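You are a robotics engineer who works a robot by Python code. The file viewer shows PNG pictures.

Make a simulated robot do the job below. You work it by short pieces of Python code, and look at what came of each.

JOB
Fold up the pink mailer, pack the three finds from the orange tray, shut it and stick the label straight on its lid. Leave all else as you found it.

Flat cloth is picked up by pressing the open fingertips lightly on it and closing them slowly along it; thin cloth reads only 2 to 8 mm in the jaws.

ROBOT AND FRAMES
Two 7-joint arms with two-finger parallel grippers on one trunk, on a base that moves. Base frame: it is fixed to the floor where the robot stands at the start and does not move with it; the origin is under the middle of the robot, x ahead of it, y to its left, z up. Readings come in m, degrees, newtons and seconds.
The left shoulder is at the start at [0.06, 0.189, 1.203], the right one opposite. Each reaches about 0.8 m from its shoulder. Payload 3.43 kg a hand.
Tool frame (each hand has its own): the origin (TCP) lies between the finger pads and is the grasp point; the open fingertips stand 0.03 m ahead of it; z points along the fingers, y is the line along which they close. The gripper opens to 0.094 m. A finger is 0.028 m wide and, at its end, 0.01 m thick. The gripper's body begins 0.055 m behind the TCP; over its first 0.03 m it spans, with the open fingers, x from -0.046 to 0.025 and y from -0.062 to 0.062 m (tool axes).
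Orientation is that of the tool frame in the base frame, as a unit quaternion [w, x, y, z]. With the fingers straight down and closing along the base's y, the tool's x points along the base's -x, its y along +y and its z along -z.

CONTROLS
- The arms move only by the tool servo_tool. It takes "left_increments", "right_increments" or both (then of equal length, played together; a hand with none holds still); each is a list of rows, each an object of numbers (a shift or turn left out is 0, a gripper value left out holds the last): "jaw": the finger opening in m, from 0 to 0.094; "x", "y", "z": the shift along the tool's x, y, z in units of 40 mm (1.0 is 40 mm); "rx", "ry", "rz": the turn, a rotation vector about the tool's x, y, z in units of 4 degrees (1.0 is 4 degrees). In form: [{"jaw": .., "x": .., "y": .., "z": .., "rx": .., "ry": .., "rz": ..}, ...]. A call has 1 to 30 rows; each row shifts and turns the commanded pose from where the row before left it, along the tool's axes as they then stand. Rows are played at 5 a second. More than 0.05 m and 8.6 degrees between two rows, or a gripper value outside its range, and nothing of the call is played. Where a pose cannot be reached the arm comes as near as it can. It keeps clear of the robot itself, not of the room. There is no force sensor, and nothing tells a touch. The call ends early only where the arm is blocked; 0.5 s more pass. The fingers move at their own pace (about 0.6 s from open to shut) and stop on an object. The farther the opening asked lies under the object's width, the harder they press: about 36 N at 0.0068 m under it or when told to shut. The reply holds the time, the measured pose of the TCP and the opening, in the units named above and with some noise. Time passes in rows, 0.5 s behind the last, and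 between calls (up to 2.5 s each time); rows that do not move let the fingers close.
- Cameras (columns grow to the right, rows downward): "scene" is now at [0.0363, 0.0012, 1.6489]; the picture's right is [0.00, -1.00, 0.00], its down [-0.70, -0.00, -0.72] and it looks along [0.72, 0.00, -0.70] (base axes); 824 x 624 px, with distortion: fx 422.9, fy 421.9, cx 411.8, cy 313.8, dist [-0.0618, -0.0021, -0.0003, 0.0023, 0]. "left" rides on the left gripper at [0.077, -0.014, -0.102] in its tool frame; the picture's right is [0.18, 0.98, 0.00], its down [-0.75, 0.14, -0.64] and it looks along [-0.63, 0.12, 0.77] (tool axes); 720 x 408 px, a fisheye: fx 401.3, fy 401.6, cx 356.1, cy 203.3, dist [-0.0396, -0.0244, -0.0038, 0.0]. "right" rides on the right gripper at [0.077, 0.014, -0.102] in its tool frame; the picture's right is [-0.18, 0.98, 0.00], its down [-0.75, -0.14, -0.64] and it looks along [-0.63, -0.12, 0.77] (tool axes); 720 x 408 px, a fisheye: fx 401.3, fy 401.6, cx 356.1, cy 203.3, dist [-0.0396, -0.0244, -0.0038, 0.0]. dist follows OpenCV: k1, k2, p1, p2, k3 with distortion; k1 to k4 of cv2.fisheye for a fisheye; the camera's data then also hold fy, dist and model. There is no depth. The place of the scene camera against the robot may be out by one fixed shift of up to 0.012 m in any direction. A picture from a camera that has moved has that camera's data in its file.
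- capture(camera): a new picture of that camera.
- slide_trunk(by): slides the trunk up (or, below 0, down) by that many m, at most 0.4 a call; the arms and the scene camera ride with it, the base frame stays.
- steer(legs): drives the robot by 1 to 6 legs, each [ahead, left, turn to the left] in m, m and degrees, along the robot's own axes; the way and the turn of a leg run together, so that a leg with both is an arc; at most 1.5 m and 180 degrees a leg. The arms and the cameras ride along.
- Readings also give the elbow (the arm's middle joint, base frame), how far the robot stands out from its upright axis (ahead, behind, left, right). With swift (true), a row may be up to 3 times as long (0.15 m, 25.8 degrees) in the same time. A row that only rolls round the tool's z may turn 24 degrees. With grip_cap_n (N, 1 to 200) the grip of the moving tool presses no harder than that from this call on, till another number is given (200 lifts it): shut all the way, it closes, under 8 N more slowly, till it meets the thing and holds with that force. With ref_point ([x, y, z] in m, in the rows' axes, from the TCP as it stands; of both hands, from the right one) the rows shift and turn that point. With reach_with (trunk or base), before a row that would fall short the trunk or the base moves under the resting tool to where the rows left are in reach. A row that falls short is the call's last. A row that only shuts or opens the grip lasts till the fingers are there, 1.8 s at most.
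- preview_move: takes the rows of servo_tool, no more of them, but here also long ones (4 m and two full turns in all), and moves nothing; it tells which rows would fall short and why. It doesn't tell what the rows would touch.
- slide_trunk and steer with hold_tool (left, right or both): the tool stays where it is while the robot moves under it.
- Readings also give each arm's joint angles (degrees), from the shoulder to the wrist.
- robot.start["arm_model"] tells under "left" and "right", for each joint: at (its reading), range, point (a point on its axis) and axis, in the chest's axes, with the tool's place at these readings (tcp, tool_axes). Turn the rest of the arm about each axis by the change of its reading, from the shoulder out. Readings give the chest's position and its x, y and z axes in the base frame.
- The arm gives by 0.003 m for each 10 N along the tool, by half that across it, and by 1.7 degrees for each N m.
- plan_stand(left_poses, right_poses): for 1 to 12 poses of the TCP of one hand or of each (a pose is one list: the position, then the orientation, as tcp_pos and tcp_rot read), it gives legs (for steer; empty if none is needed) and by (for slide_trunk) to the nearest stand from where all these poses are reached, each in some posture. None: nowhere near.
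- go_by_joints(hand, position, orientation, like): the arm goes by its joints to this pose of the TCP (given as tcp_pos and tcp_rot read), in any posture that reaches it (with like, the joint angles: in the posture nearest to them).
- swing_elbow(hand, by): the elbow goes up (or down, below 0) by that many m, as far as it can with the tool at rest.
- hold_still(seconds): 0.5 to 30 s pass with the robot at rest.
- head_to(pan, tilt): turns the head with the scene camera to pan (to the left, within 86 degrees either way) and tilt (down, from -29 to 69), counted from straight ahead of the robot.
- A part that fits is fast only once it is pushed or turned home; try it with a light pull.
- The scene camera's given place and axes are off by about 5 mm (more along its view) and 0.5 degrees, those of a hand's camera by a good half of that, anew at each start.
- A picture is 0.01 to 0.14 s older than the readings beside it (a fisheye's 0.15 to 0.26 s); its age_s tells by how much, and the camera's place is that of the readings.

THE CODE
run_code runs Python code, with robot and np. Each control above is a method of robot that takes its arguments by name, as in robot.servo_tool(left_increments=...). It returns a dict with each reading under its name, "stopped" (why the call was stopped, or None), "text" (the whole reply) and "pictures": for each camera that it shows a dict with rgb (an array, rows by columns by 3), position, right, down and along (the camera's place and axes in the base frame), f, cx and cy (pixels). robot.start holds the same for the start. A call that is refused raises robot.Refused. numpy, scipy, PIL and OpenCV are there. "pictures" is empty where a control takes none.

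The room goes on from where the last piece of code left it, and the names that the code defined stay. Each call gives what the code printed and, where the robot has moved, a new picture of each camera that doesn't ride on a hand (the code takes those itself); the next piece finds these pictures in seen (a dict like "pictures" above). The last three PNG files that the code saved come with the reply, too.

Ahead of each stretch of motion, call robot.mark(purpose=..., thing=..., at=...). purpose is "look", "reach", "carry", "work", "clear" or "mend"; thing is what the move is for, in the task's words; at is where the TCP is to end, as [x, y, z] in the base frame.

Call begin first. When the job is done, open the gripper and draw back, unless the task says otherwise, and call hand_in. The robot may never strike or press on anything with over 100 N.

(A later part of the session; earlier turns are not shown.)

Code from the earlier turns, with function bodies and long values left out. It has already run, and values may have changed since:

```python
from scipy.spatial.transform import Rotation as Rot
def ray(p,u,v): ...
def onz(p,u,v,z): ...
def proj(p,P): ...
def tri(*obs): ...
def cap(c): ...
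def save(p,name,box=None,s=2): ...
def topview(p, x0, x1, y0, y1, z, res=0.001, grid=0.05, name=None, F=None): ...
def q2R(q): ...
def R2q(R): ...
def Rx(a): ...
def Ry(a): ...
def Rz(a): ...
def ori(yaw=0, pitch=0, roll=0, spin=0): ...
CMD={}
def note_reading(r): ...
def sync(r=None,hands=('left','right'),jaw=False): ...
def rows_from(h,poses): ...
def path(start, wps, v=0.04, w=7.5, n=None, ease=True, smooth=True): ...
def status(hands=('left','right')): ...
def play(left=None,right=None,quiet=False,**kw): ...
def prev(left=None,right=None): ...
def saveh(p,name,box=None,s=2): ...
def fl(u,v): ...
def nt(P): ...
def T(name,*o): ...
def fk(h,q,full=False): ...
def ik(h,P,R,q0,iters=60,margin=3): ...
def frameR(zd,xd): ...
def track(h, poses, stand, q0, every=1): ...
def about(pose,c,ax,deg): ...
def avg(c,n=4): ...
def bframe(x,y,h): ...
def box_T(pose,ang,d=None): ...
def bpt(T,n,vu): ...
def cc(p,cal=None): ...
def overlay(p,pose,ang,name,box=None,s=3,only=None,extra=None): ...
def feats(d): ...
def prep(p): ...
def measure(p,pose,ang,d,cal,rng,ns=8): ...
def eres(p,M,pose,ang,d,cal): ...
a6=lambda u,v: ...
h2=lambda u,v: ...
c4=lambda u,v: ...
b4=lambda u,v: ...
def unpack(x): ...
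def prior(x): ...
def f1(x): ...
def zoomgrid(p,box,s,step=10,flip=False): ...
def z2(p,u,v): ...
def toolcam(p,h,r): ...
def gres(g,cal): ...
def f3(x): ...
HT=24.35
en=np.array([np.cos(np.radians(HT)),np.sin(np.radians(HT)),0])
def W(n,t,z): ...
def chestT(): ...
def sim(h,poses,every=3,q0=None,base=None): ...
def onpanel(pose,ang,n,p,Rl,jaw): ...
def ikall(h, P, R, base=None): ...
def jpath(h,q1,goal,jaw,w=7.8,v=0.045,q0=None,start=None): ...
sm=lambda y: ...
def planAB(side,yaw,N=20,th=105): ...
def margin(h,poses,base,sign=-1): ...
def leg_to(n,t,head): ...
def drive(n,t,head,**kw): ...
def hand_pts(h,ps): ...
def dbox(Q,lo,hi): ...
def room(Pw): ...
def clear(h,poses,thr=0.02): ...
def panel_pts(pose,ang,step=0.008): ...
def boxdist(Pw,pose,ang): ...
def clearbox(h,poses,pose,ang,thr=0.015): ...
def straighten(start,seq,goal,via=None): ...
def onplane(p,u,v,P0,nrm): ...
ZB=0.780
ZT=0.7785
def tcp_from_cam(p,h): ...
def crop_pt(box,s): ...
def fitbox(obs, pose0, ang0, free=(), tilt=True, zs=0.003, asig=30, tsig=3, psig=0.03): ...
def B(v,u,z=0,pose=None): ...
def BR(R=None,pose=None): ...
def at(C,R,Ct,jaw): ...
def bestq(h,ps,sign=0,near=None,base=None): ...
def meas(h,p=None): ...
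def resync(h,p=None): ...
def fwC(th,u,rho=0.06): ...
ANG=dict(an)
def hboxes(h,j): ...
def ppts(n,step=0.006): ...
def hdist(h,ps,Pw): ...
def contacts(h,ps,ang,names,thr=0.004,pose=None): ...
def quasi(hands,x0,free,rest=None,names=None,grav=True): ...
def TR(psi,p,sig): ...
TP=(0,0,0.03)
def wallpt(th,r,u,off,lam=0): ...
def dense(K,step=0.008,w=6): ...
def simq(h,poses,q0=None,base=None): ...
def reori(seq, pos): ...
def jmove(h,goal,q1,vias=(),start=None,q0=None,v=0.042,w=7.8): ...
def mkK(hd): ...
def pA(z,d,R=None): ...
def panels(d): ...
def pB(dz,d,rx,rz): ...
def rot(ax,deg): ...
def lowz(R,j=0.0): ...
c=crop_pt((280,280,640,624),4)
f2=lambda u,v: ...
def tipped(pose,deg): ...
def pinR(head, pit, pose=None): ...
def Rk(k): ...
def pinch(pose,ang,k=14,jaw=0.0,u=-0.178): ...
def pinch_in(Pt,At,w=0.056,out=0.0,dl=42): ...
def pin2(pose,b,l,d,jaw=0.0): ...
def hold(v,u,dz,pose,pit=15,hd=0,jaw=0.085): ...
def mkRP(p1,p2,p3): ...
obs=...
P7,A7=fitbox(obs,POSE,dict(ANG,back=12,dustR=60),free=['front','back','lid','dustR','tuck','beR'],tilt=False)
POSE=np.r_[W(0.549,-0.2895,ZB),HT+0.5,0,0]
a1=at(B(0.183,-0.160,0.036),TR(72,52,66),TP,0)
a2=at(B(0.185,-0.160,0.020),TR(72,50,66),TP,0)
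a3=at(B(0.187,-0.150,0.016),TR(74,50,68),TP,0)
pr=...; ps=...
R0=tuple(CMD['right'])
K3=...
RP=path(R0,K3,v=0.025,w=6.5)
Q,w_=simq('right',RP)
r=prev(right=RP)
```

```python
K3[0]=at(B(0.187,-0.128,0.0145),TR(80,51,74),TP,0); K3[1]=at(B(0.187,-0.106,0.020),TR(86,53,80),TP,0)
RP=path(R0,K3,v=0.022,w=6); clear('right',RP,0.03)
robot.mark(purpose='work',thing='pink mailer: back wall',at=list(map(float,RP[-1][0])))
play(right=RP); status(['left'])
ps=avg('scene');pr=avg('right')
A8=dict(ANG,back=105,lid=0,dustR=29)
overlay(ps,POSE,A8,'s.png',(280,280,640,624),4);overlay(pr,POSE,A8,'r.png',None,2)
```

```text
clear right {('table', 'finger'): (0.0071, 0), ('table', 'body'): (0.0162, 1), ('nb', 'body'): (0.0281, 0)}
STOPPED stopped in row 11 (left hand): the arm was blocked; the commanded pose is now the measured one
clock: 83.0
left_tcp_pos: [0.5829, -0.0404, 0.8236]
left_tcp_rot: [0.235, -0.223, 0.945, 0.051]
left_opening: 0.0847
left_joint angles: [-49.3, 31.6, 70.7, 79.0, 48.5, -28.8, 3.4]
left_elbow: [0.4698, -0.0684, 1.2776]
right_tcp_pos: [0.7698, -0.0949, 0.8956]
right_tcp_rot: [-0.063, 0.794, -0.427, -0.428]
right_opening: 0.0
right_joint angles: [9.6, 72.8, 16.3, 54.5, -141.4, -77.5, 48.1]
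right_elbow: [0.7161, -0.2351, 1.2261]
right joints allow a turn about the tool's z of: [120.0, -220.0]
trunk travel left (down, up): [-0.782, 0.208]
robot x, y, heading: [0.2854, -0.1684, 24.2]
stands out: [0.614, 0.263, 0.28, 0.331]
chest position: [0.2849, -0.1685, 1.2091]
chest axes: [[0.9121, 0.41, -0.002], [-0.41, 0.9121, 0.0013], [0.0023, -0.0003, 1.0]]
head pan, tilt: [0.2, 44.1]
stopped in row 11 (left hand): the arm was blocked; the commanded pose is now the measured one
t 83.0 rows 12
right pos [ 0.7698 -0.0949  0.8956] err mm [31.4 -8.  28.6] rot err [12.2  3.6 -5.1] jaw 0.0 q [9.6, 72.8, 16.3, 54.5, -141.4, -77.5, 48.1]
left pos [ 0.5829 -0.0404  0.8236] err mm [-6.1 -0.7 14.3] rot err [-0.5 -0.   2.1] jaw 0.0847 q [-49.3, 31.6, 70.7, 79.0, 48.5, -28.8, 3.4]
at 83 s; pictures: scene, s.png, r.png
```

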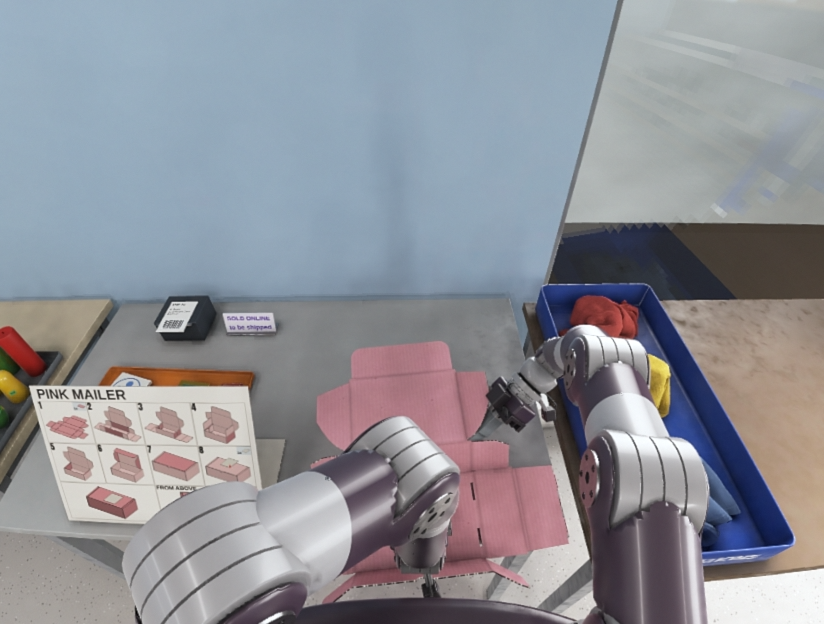

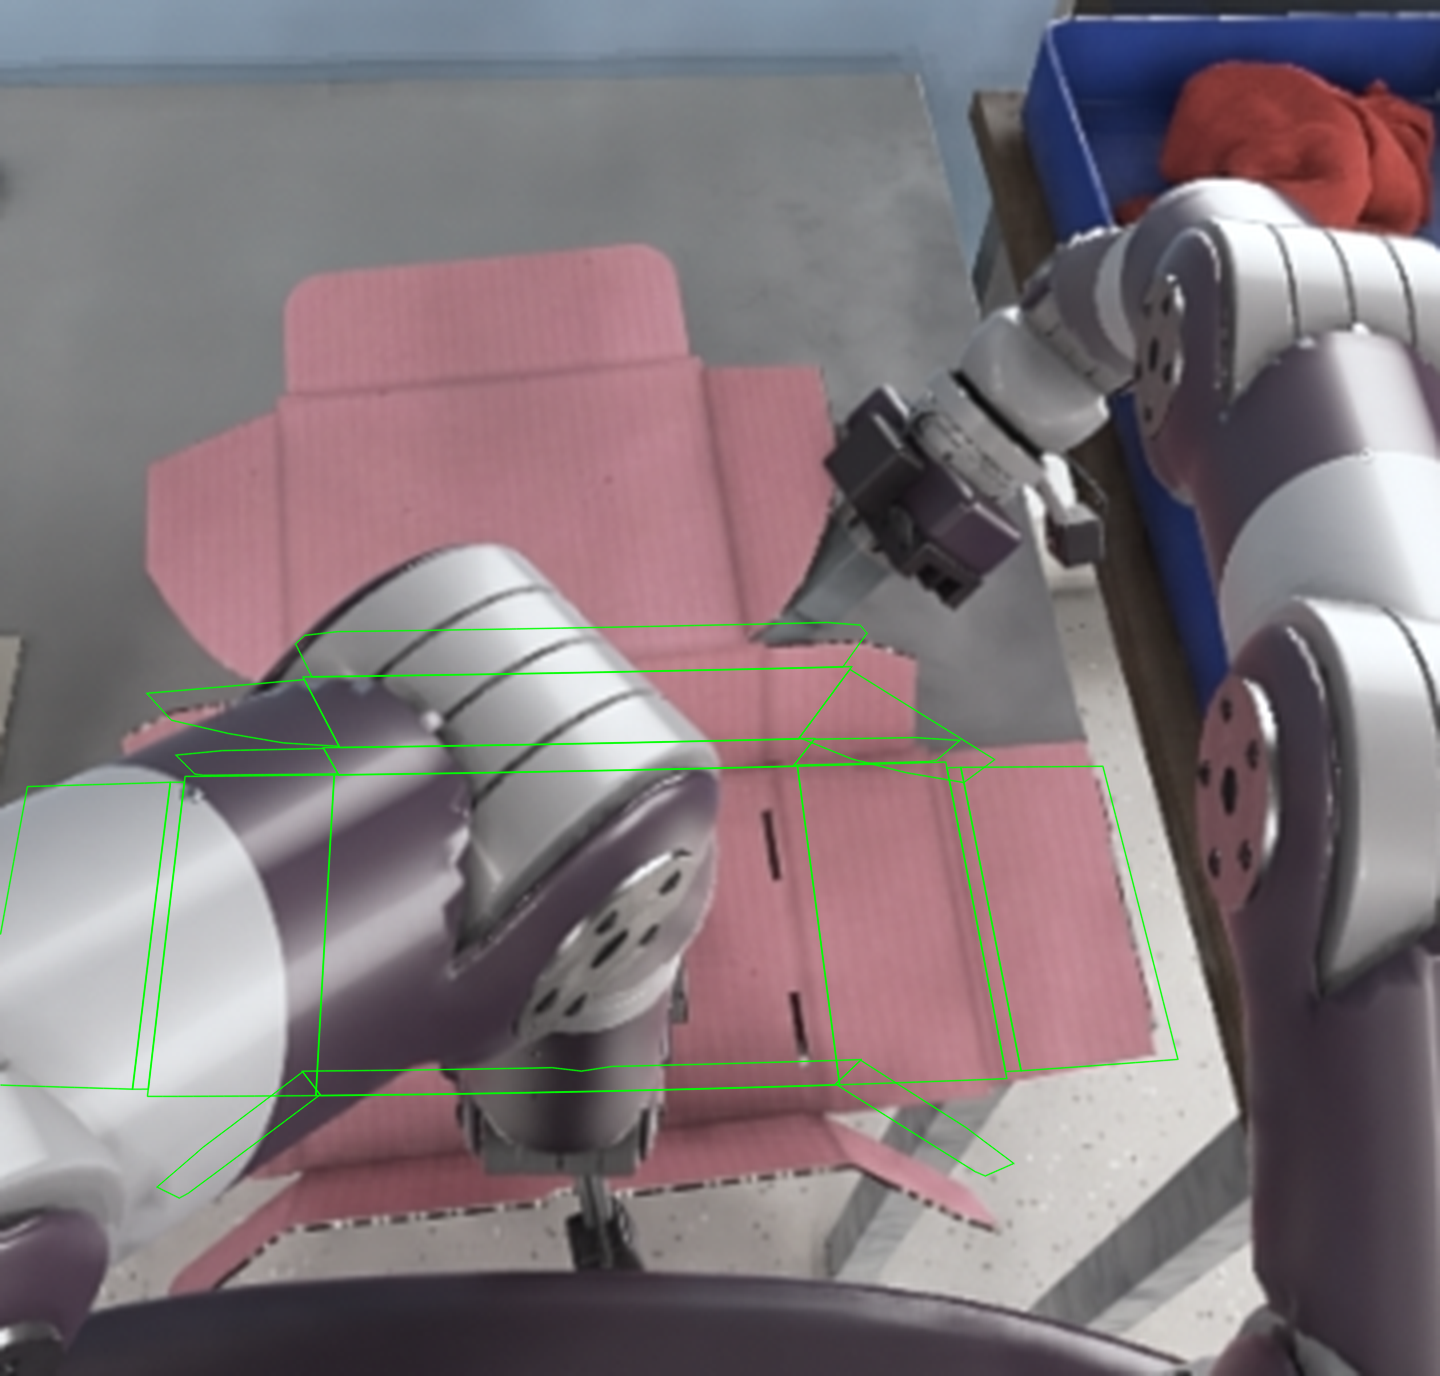

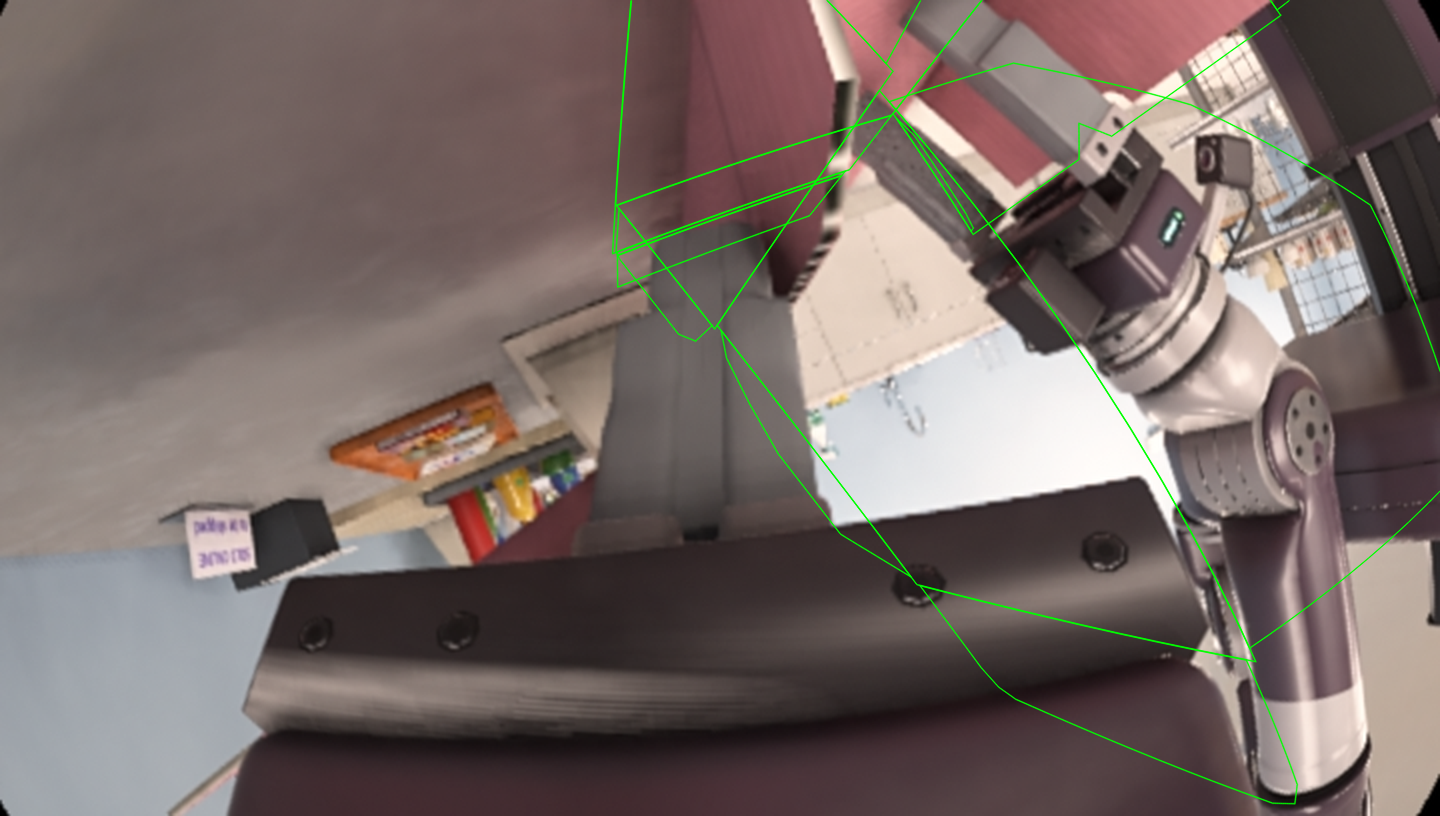

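```python
pl=avg('left'); resync('left',pl); resync('right',pr)
save(ps,'s.png',(400,380,560,600),6); saveh(pl,'l.png')
obs=[(ps,'floor',2,c(764,762)),(ps,'inR',2,c(1086,743)),(ps,'inR',1,c(1153,1052)),(ps,'lid',2,c(700,357)),(ps,'dustR',4,c(820,368)),(ps,'tuck',0,c(286,395)),(ps,'dustL',4,c(149,466)),(ps,'dustL',3,c(148,568)),(ps,'beL',3,c(124,742)),(ps,'beR',3,c(915,661)),
(ps,'front',5,c(853,1166)),(ps,'front',1,c(283,1228)),(ps,'floor',3,c(817,1115)),(ps,'lid',3,c(748,640)),(pr,'beR',3,h2(845,80)),(pr,'beR',4,h2(833,235)),(ps,'tuck',('l',3,4),c(470,260))]
P8,A8=fitbox(obs,np.r_[POSE[:4],-15,0],dict(ANG,back=40,lid=-20,dustR=30),free=['front','back','lid','dustR','tuck','beR','outR'],tilt=True,tsig=20,zs=0.02)
overlay(pr,P8,A8,'r.png',None,2)
print(contacts('right',CMD['right'],A8,['back','beR','dustR','lid'],0.02,pose=P8))
P_,T_=box_T(P8,A8); tip=CMD['right'][0]+CMD['right'][1]@np.array(TP); print('tip in back',T_['back'][0].T@(tip-T_['back'][1]),T_['back'][0].T@CMD['right'][1])
for s_ in (1,-1):
    tp=CMD['left'][0]+CMD['left'][1]@np.array([0.014,s_*0.047,0.03]); print(nt(tp),T_['floor'][0].T@(tp-T_['floor'][1]))
```

```text
[[1.6, 0.7], [-0.6, -0.5], [0.2, 0.8], [0.5, 0.7], [0.4, -1.0], [-0.0, 1.0], [-0.7, -1.1], [-0.8, 0.1], [-0.9, -1.3], [-1.1, -4.0], [-0.5, 0.2], [0.8, -0.1], [1.5, -1.2], [0.3, 2.7], [0.3, 0.4], [-0.4, -0.7], [0.0, 0.0]]
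nt [ 0.5274 -0.2763  0.7901] skew 5.2 tilt [-17.8  -2. ] {'front': (77.1, 2.0), 'back': (52.5, 2.3), 'lid': (-56.4, 1.4), 'dustR': (40.8, 2.3), 'tuck': (-2.6, 4.0), 'beR': (-7.1, 0.5), 'outR': (-1.4, 1.6)}
{'back:tip': 4.2, 'back:shank': 17.4, 'beR:tip': 6.0, 'beR:shank': 2.5, 'dustR:body': -13.1, 'dustR:tip': 2.0, 'dustR:shank': 2.8, 'lid:tip': 1.6, 'lid:shank': 11.4}
tip in back [ 0.1482 -0.1197 -0.0167] [[-0.7332 -0.075  -0.6759]
 [-0.6516 -0.2071  0.7298]
 [-0.1947  0.9755  0.103 ]]
[ 0.5142 -0.2304  0.7897] [-0.0086  0.0467  0.0039]
[ 0.5176 -0.3244  0.7905] [-0.0134 -0.0472  0.003 ]
at 83 s; pictures: s.png, l.png, r.png
```

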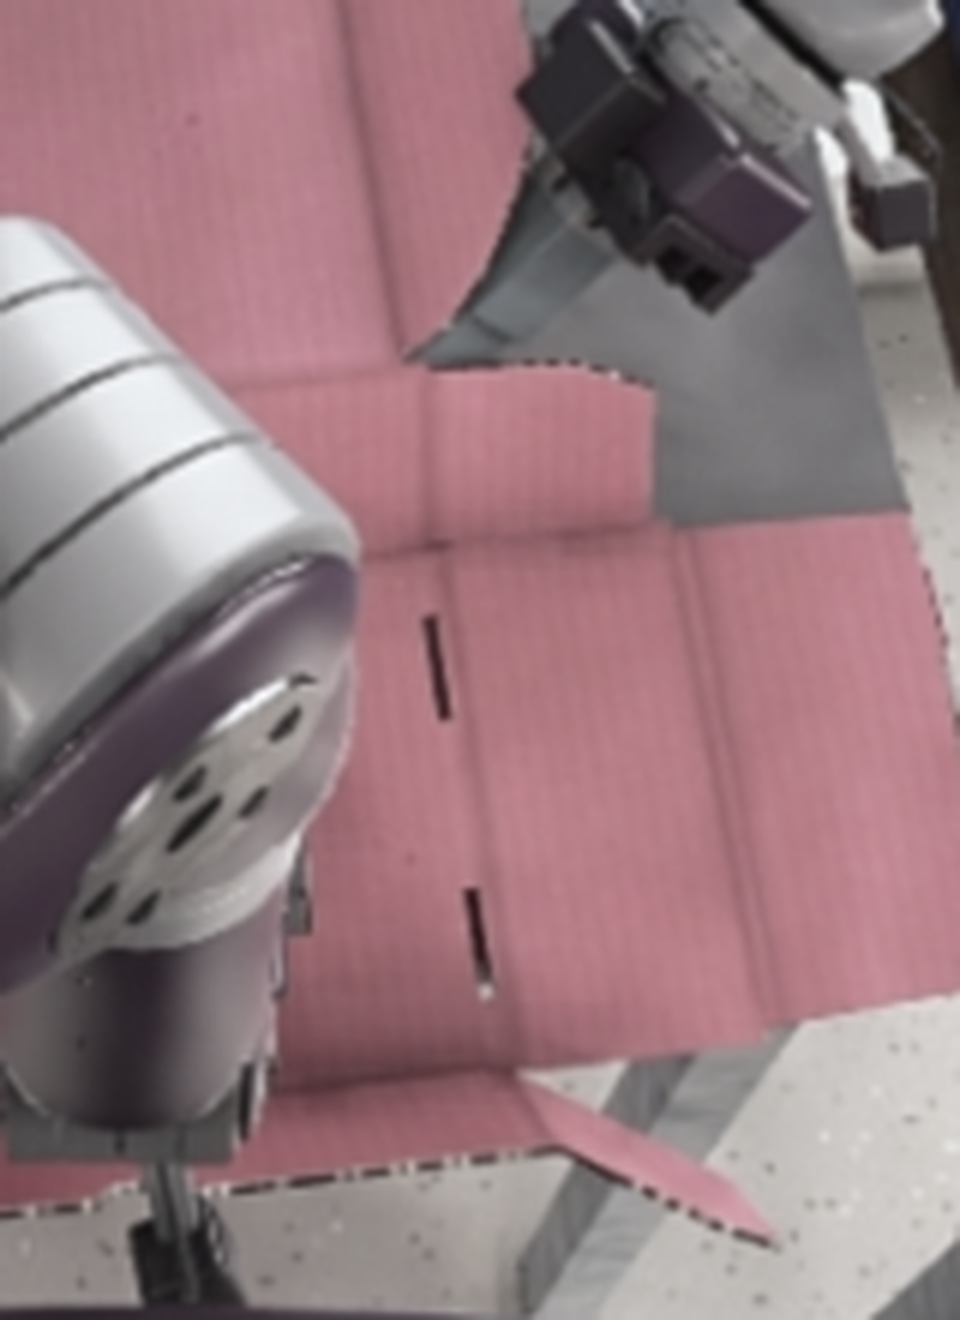

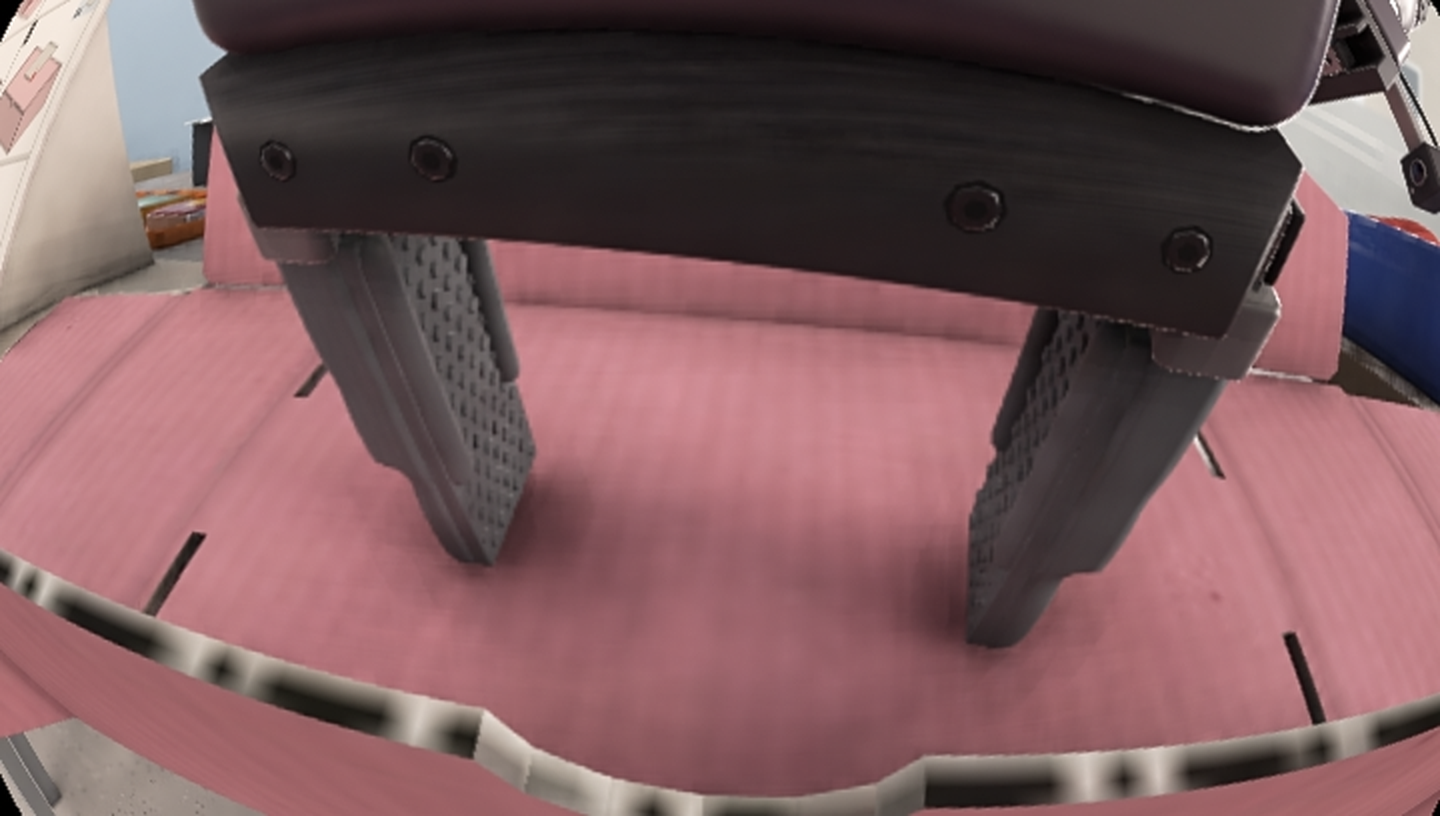

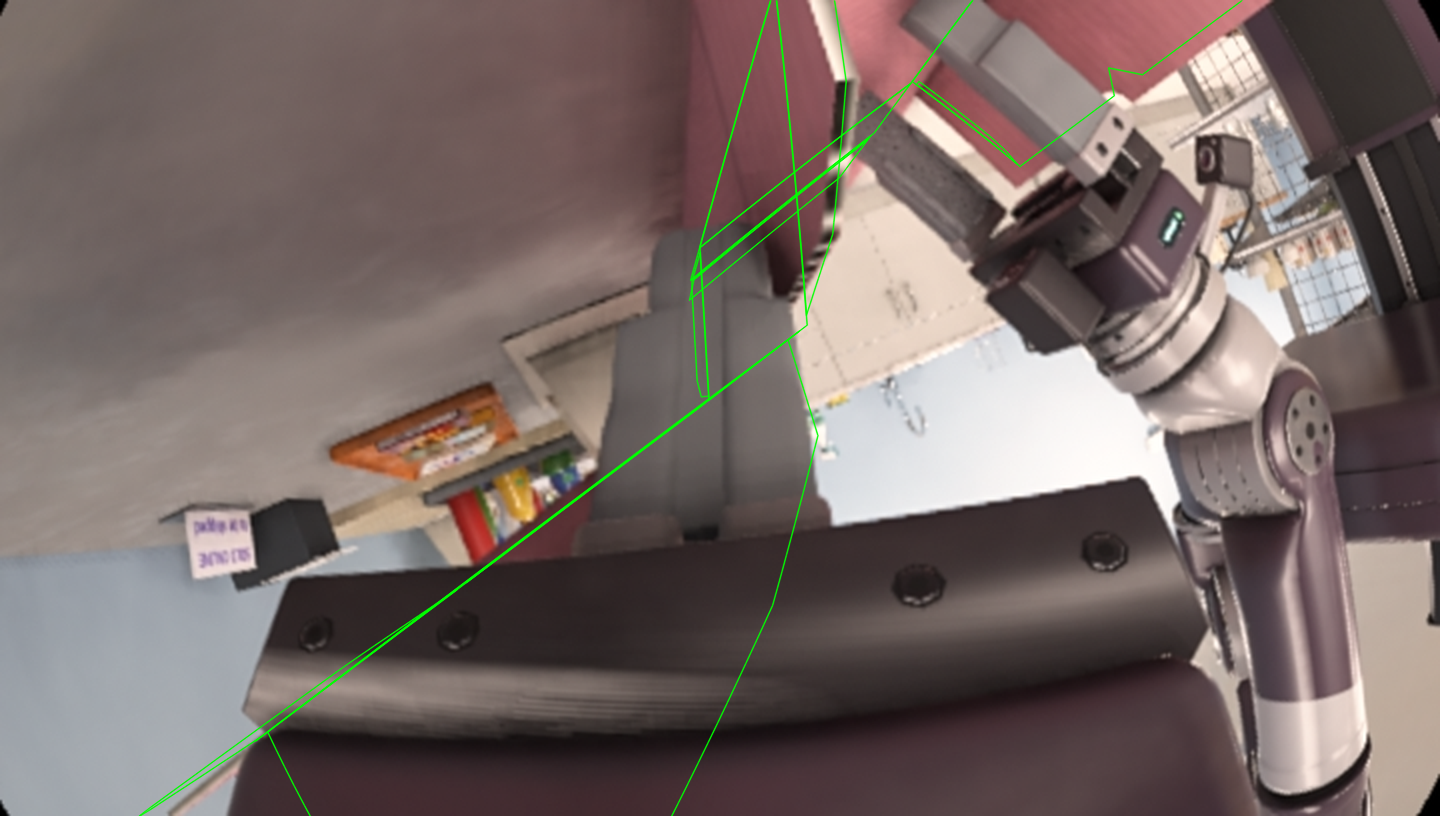

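```python
R0=tuple(CMD['right']); P_,T_=box_T(P8,A8)
for v_ in P_['dustR'][3]: print(np.round(v_,3),np.round((bpt(T_,'dustR',v_)[0]-R0[0])@R0[1],4))
for v_ in P_['beR'][3]: print('ear',np.round(v_,3),np.round((bpt(T_,'beR',v_)[0]-R0[0])@R0[1],4))
print(np.round(Rz(P8[3]).T@R0[1],2), nt(tip))
print('lid normal in tool',R0[1].T@T_['lid'][0][:,2],'flap normal',R0[1].T@T_['dustR'][0][:,2])
print(nt(bpt(T_,'inL',P_['inL'][3])[1]),nt(bpt(T_,'inL',P_['inL'][3])[2]))
overlay(ps,P8,A8,'s.png',(200,300,620,624),3.4)
```

```text
[ 0.16  -0.113] [-0.0151  0.0116  0.029 ]
[ 0.171 -0.139] [-0.0171  0.0148  0.0012]
[ 0.196 -0.162] [-0.0226  0.0042 -0.0306]
[ 0.228 -0.183] [-0.0299 -0.0133 -0.0639]
[ 0.285 -0.183] [-0.0438 -0.062  -0.0901]
[ 0.308 -0.113] [-0.0511 -0.1146 -0.0389]
ear [ 0.083 -0.121] [0.0458 0.0215 0.0751]
ear [ 0.083 -0.193] [0.0939 0.0275 0.0223]
ear [ 0.087 -0.197] [0.0936 0.0276 0.0166]
ear [ 0.141 -0.197] [ 0.0534  0.0235 -0.0205]
ear [ 0.152 -0.172] [ 0.0285  0.0205 -0.0095]
ear [ 0.155 -0.121] [-0.0076  0.016   0.0258]
[[-0.07 -0.95 -0.32]
 [-0.68 -0.19  0.71]
 [-0.73  0.26 -0.63]] [ 0.6509 -0.3836  0.8774]
lid normal in tool [-0.7186  0.4769 -0.5062] flap normal [-0.9697  0.2257  0.0937]
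[0.4338 0.0033 0.758 ] [0.5747 0.0161 0.8035]
at 83 s; pictures: s.png
```

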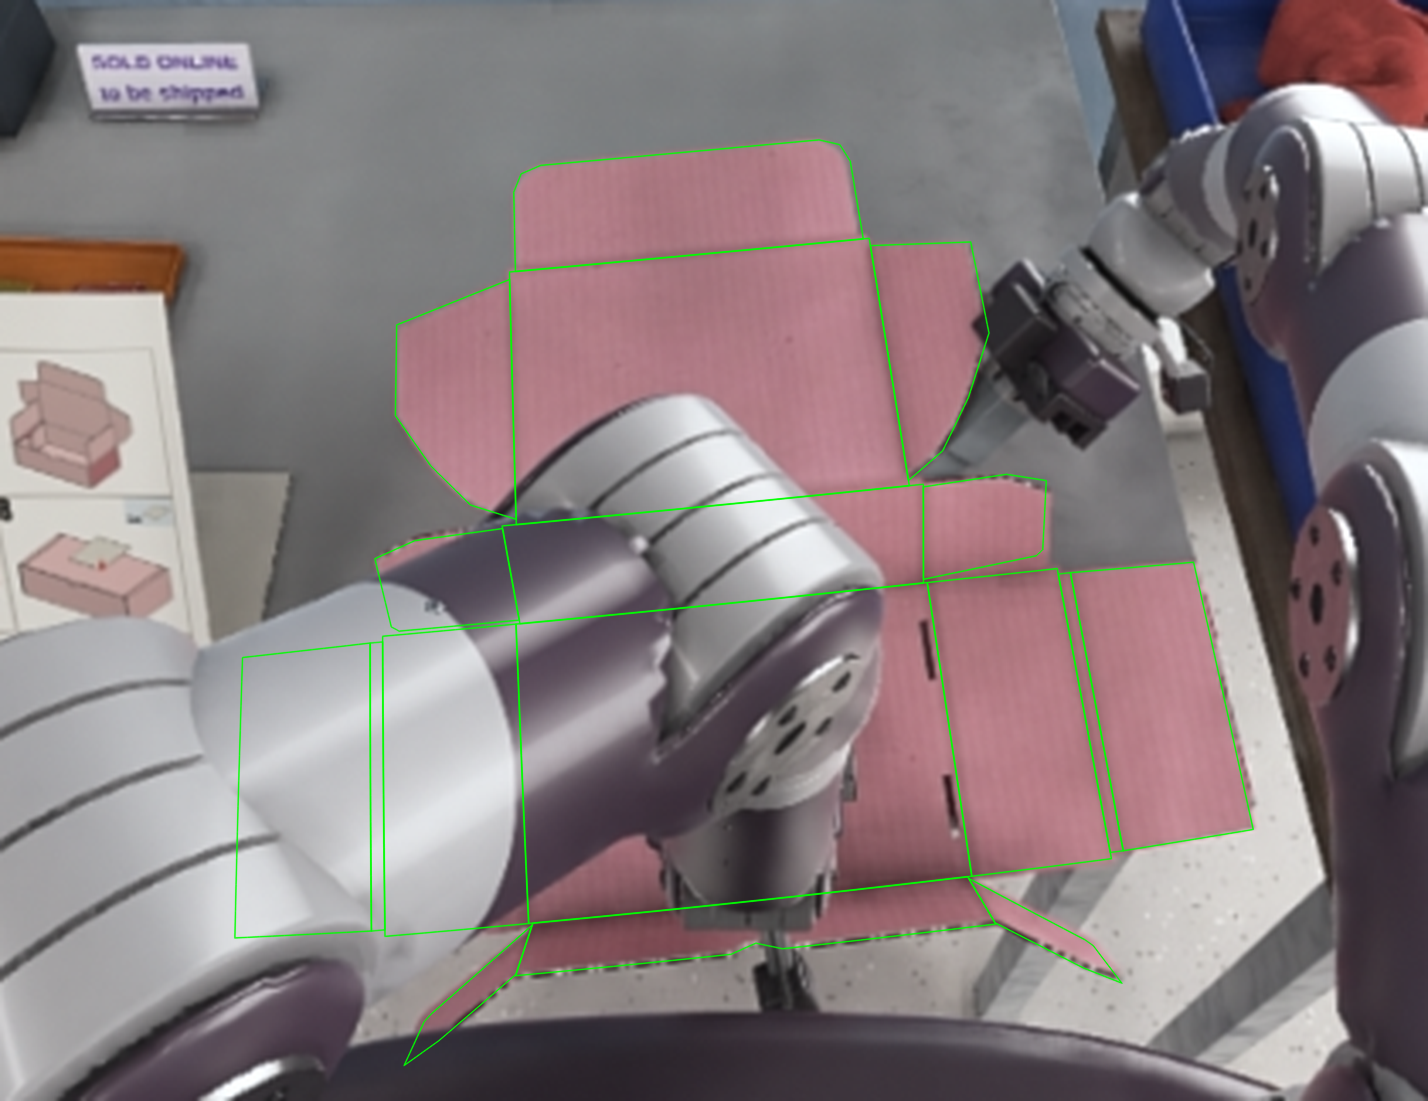

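```python
print(nt(onz(cc(ps),285,439.5,ZT+0.003)))
POSE=np.r_[P8[:2],ZB,P8[3],0,0]
Rn=TR(100,65,98); print(np.round(BR().T@Rn,2))
g1=at(tip+BR()@np.array([-0.002,0.002,0.0]),Rn,TP,0)
RP=path(R0,[g1],w=5); clear('right',RP,0.05)
for v_ in P_['dustR'][3][2:5]: print(np.round((bpt(T_,'dustR',v_)[0]-g1[0])@g1[1],4))
print(contacts('right',g1,A8,['back','beR'],0.02,pose=P8),len(RP))
r=prev(right=RP)
if 'every row is in reach' in r['text']:
    robot.mark(purpose='mend',thing='pink mailer: right dust flap',at=list(map(float,RP[-1][0])))
    play(right=RP); status(['left'])
    ps=avg('scene');pr=avg('right')
    overlay(ps,P8,dict(A8,lid=-22),'s.png',(280,280,640,624),4);overlay(pr,P8,dict(A8,lid=-22),'r.png',None,2)
```

```text
[0.7066 0.0172 0.7815]
[[ 0.04 -0.99 -0.16]
 [-0.42 -0.16  0.89]
 [-0.91  0.03 -0.42]]
clear right {}
[-0.0367 -0.012  -0.0239]
[-0.0485 -0.0361 -0.0512]
[-0.0587 -0.0902 -0.0658]
{'back:tip': 0.7, 'back:shank': 16.1, 'beR:body': 19.1, 'beR:tip': 2.0, 'beR:shank': -2.2} 6
every row is in reach
t 84.5 rows 6
right pos [ 0.7654 -0.1001  0.8912] err mm [-0.4  1.2  1.1] rot err [-0.1 -0.2  0.1] jaw 0.0 q [15.3, 76.1, 20.0, 54.1, -128.1, -81.9, 27.5]
left pos [ 0.5825 -0.0406  0.8233] err mm [-0.3 -0.1  0.1] rot err [-0.   0.  -0.4] jaw 0.0848 q [-49.1, 31.7, 70.9, 78.8, 47.8, -28.7, 3.5]
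at 84 s; pictures: scene, s.png, r.png
```

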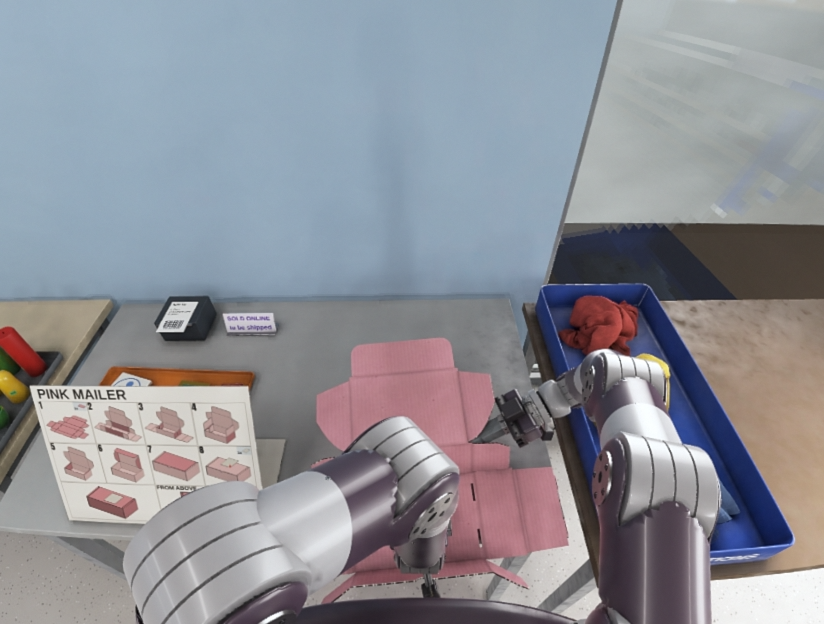

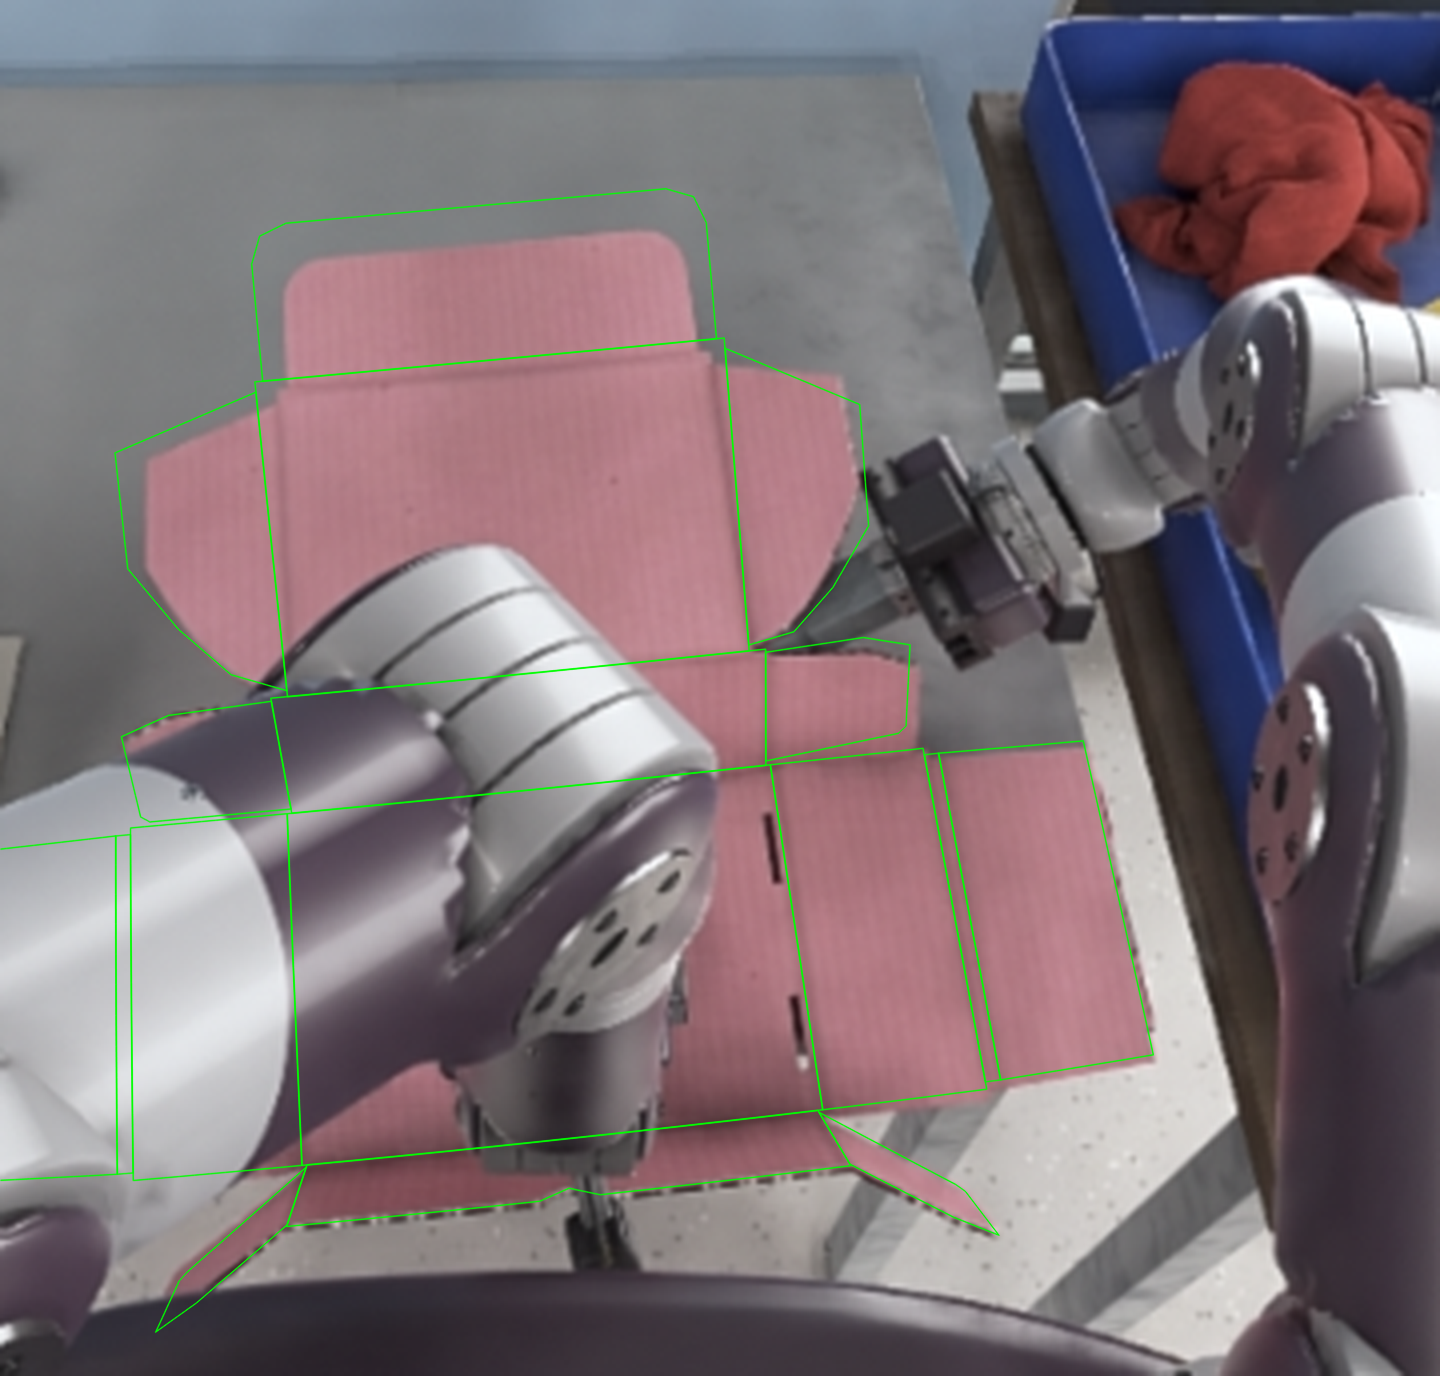

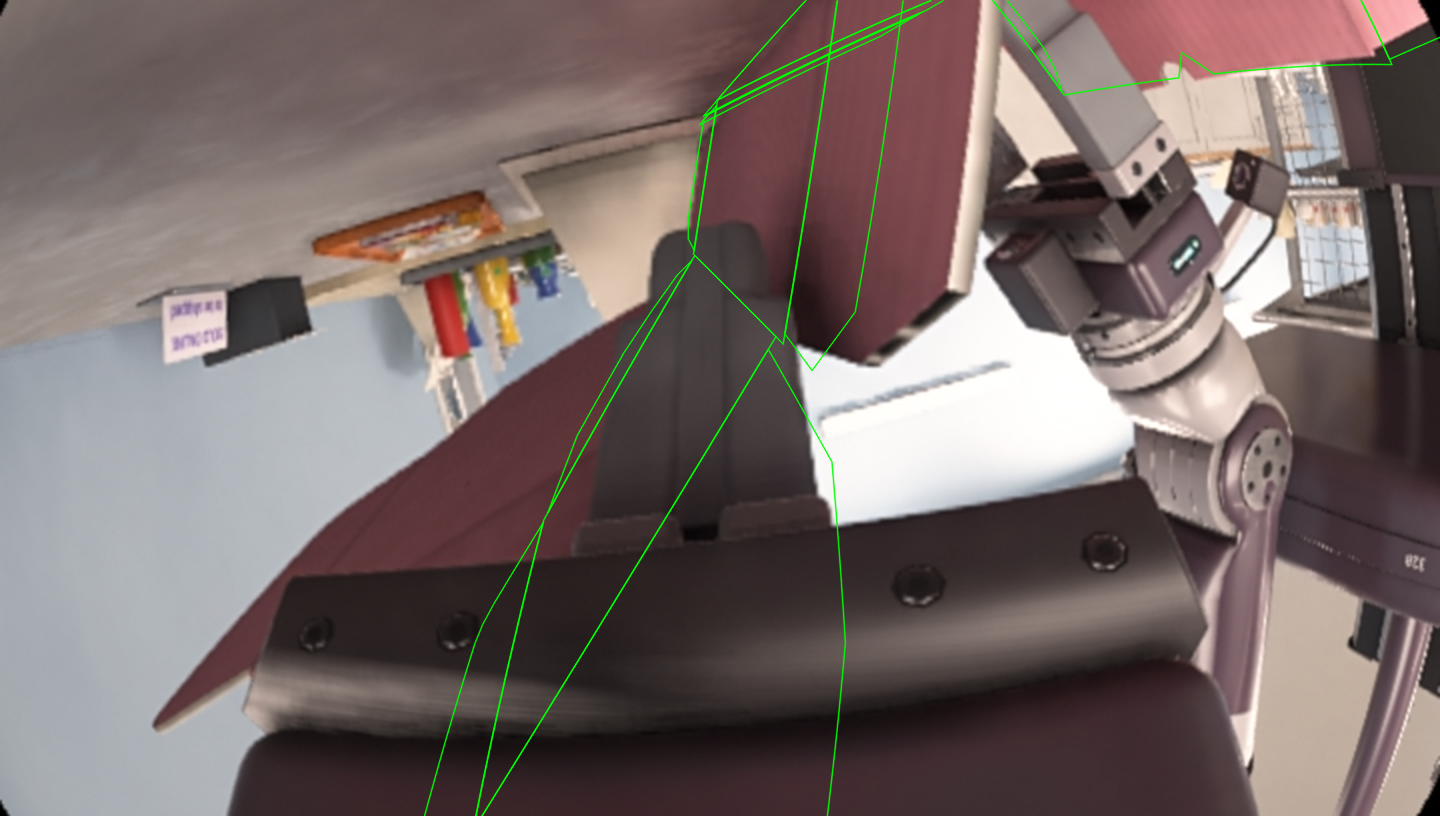

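```python
pl=avg('left')
obs=[(ps,'floor',2,c(766,765)),(ps,'inR',2,c(1086,743)),(ps,'inR',1,c(1153,1058)),(ps,'lid',2,c(709,349)),(ps,'dustR',4,c(841,377)),(ps,'tuck',0,c(286,390)),(ps,'dustL',4,c(147,461)),(ps,'dustL',3,c(146,568)),(ps,'beR',3,c(920,666)),
(ps,'front',5,c(853,1166)),(ps,'front',1,c(283,1228)),(ps,'floor',3,c(819,1117)),(ps,'lid',3,c(748,649)),(pr,'beR',3,h2(960,292)),(pr,'beR',4,h2(875,360)),(ps,'tuck',('l',3,4),c(470,245)),(pr,'back',('l',0,1),h2(697,170)),(pr,'tuck',4,h2(157,727))]
P9,A9=fitbox(obs[:-1],P8,A8,free=['front','back','lid','dustR','tuck','beR','outR'],tilt=True,tsig=20,zs=0.02)
R0=tuple(CMD['right']); L0=tuple(CMD['left'])
print(contacts('right',R0,A9,['back','beR','dustR','lid'],0.02,pose=P9))
P_,T_=box_T(P9,A9); tip=R0[0]+R0[1]@np.array(TP); print('tip in back',T_['back'][0].T@(tip-T_['back'][1]))
for v_ in P_['dustR'][3][2:5]: print(np.round((bpt(T_,'dustR',v_)[0]-R0[0])@R0[1],4))
# flat pose after tilting back about the table edge
c0=W(0.4915,0,ZT); Rf_=T_['floor'][0]; nrm=Rf_[:,2]; ax=np.cross(nrm,[0,0,1]); Rr=Rot.from_rotvec(ax/np.linalg.norm(ax)*np.arccos(nrm[2])).as_matrix()
c0=W(0.4915,nt(P9[:3])[1],ZT)
pf=c0+Rr@(P9[:3]-c0); yaw=Rot.from_matrix(Rr@Rf_).as_euler('ZYX',degrees=True); print(nt(pf),yaw[0]-HT)
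POSE=np.r_[pf[:2],ZB,yaw[0],0,0]
overlay(pr,P9,A9,'r.png',None,2)
```

```text
[[1.1, -0.0], [-0.5, 0.1], [0.5, -0.1], [0.1, 1.2], [0.1, -0.4], [0.0, 0.2], [-0.4, -1.3], [-0.0, -0.3], [-0.6, -0.6], [-1.1, 1.0], [0.1, -0.8], [0.6, -2.0], [0.8, 2.2], [0.2, 1.2], [-0.4, -3.5], [0.0, 0.0], [1.0, 0.0]]
nt [ 0.5294 -0.2764  0.7882] skew 4.6 tilt [-15.7  -2.2] {'front': (73.5, 1.9), 'back': (57.8, 1.9), 'lid': (-52.4, 1.7), 'dustR': (32.0, 3.2), 'tuck': (-3.8, 4.6), 'beR': (-0.4, 0.5), 'outR': (-0.9, 1.5)}
{'back:tip': 2.8, 'back:shank': 16.9, 'beR:body': 19.6, 'beR:tip': 4.5, 'beR:shank': 2.4, 'dustR:body': -1.5, 'dustR:tip': 0.2, 'dustR:shank': 4.9, 'lid:tip': 0.0, 'lid:shank': 16.3}
tip in back [ 0.1503 -0.1167 -0.0158]
[-0.0301 -0.0052 -0.0259]
[-0.0421 -0.0268 -0.0551]
[-0.0585 -0.0786 -0.0725]
[ 0.5306 -0.2764  0.7775] 4.295861763368439
at 84 s; pictures: r.png
```

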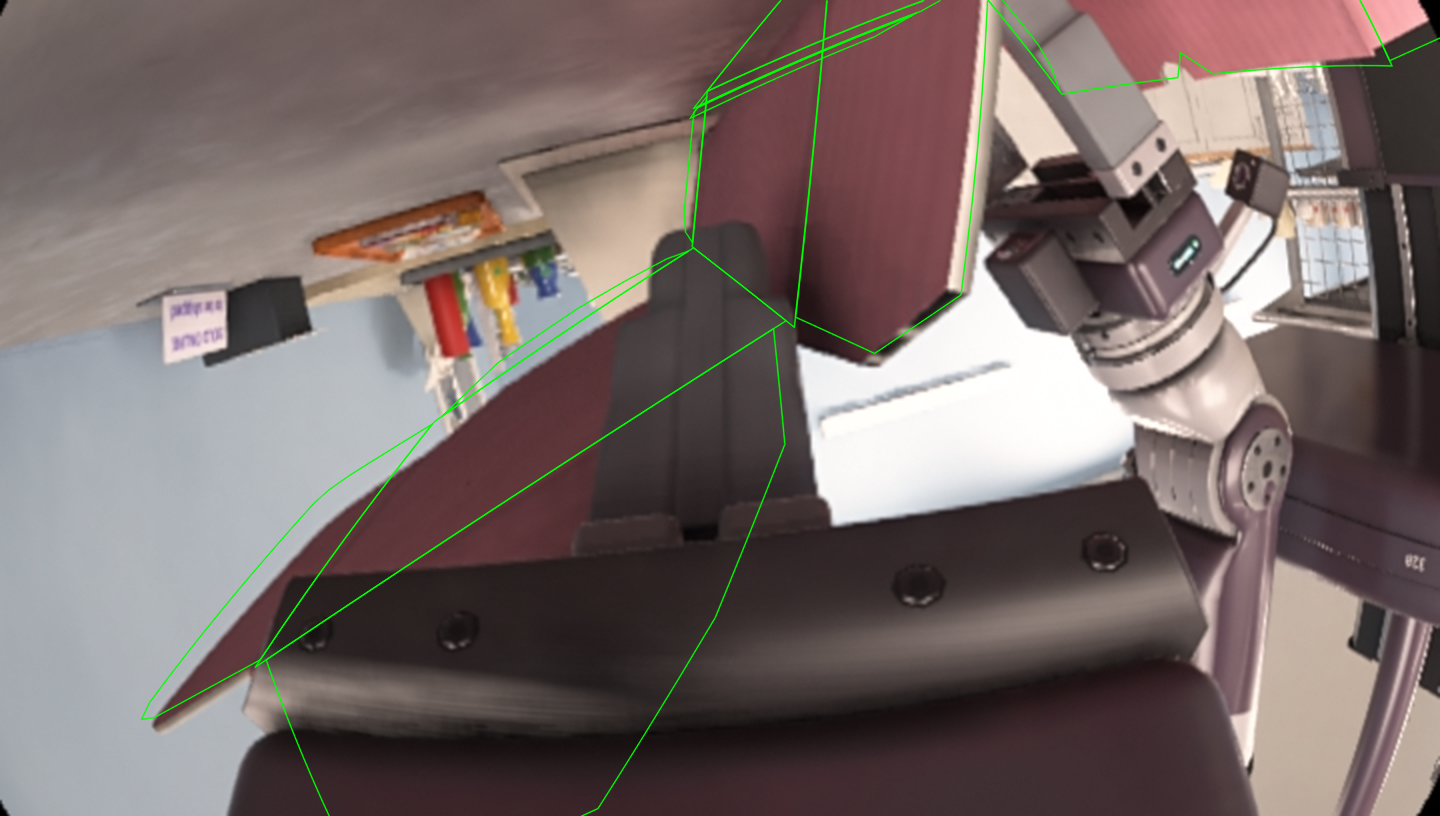

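```python
K4=[at(wallpt(74,0.058,-0.103,0.016),TR(101,67,98),TP,0),at(wallpt(80,0.055,-0.074,0.0145),TR(104,69,98),TP,0),at(wallpt(95,0.055,-0.068,0.0135),TR(110,66,99),TP,0),at(wallpt(112,0.055,-0.068,0.013),TR(118,58,100),TP,0),
    at(wallpt(130,0.055,-0.068,0.012),TR(126,50,100),TP,0),at(wallpt(147,0.054,-0.068,0.0115),TR(131,43,100),TP,0)]
def solve_wall(k_,b0):
    for b in np.arange(b0-15,b0+20,0.5):
        if not contacts('right',k_,dict(ANG,back=b),['back'],0.0012): return b
for k_,b in zip(K4,(74,80,95,112,130,147)):
    bb=solve_wall(k_,b)
    for l in range(-52,10,2):
        if not contacts('right',k_,dict(ANG,back=bb,lid=l,dustR=36),['lid','dustR','tuck'],0.0): break
    a_=dict(ANG,back=bb,lid=l,dustR=36); P_,T_=box_T(POSE,a_)
    print(b,bb,l,contacts('right',k_,a_,['lid','dustR','tuck','beR','outR'],0.004),[np.round((bpt(T_,'dustR',v_)[0]-k_[0])@k_[1],3).tolist() for v_ in P_['dustR'][3][2:4]])
ld=(L0[0]+np.array([0,0,-0.0125])+en*0.0015,L0[1],L0[2])
LP=path(L0,[ld],n=4,ease=False); RP=path(R0,[K4[0]],n=4,ease=False)+path(K4[0],K4[1:],v=0.02,w=5.5)
clear('right',RP,0.04); Q,w_=simq('right',RP); print(w_,np.round(Q[::3])); r=prev(left=LP,right=RP)
print([ (l,contacts('left',ld,dict(ANG,back=147,lid=l),['back','lid','tuck'],0.003)) for l in (-35,-40,-45,-50)])
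```

```text
74 75.5 -52 {'dustR:body': 1.4, 'beR:body': 2.7, 'beR:shank': 0.4} [[-0.041, -0.0, -0.043], [-0.056, -0.02, -0.072]]
80 80.0 2 {'lid:shank': 1.3, 'dustR:body': 0.3, 'beR:body': -7.3} [[-0.033, 0.055, -0.058], [-0.057, 0.07, -0.083]]
95 92.5 -12 {'dustR:body': 1.8, 'beR:body': 1.9} [[-0.019, 0.066, -0.058], [-0.042, 0.083, -0.084]]
112 110.5 -32 {'dustR:body': 0.9} [[0.002, 0.077, -0.05], [-0.015, 0.097, -0.078]]
130 128.5 -50 {'lid:body': 1.0, 'dustR:body': 2.0} [[0.024, 0.082, -0.038], [0.014, 0.104, -0.068]]
147 144.0 -52 {} [[0.042, 0.087, -0.022], [0.037, 0.115, -0.048]]
clear right {('table', 'finger'): (0.0317, 13), ('table', 'body'): (0.0063, 5), ('bin', 'body'): (0.0202, 3)}
0.07699458460079787 [[  15.   80.   18.   51. -128.  -83.   29.]
 [  14.   90.   15.   43. -127.  -85.   30.]
 [   9.   88.   16.   46. -128.  -85.   35.]
 [   5.   79.   19.   54. -138.  -77.   42.]
 [  -0.   70.   23.   62. -145.  -64.   49.]]
every row is in reach
[(-35, {'lid:body': -9.0, 'lid:wrist': 2.8}), (-40, {'lid:body': -4.0}), (-45, {'lid:body': -0.2}), (-50, {})]
at 84 s; pictures: scene
```

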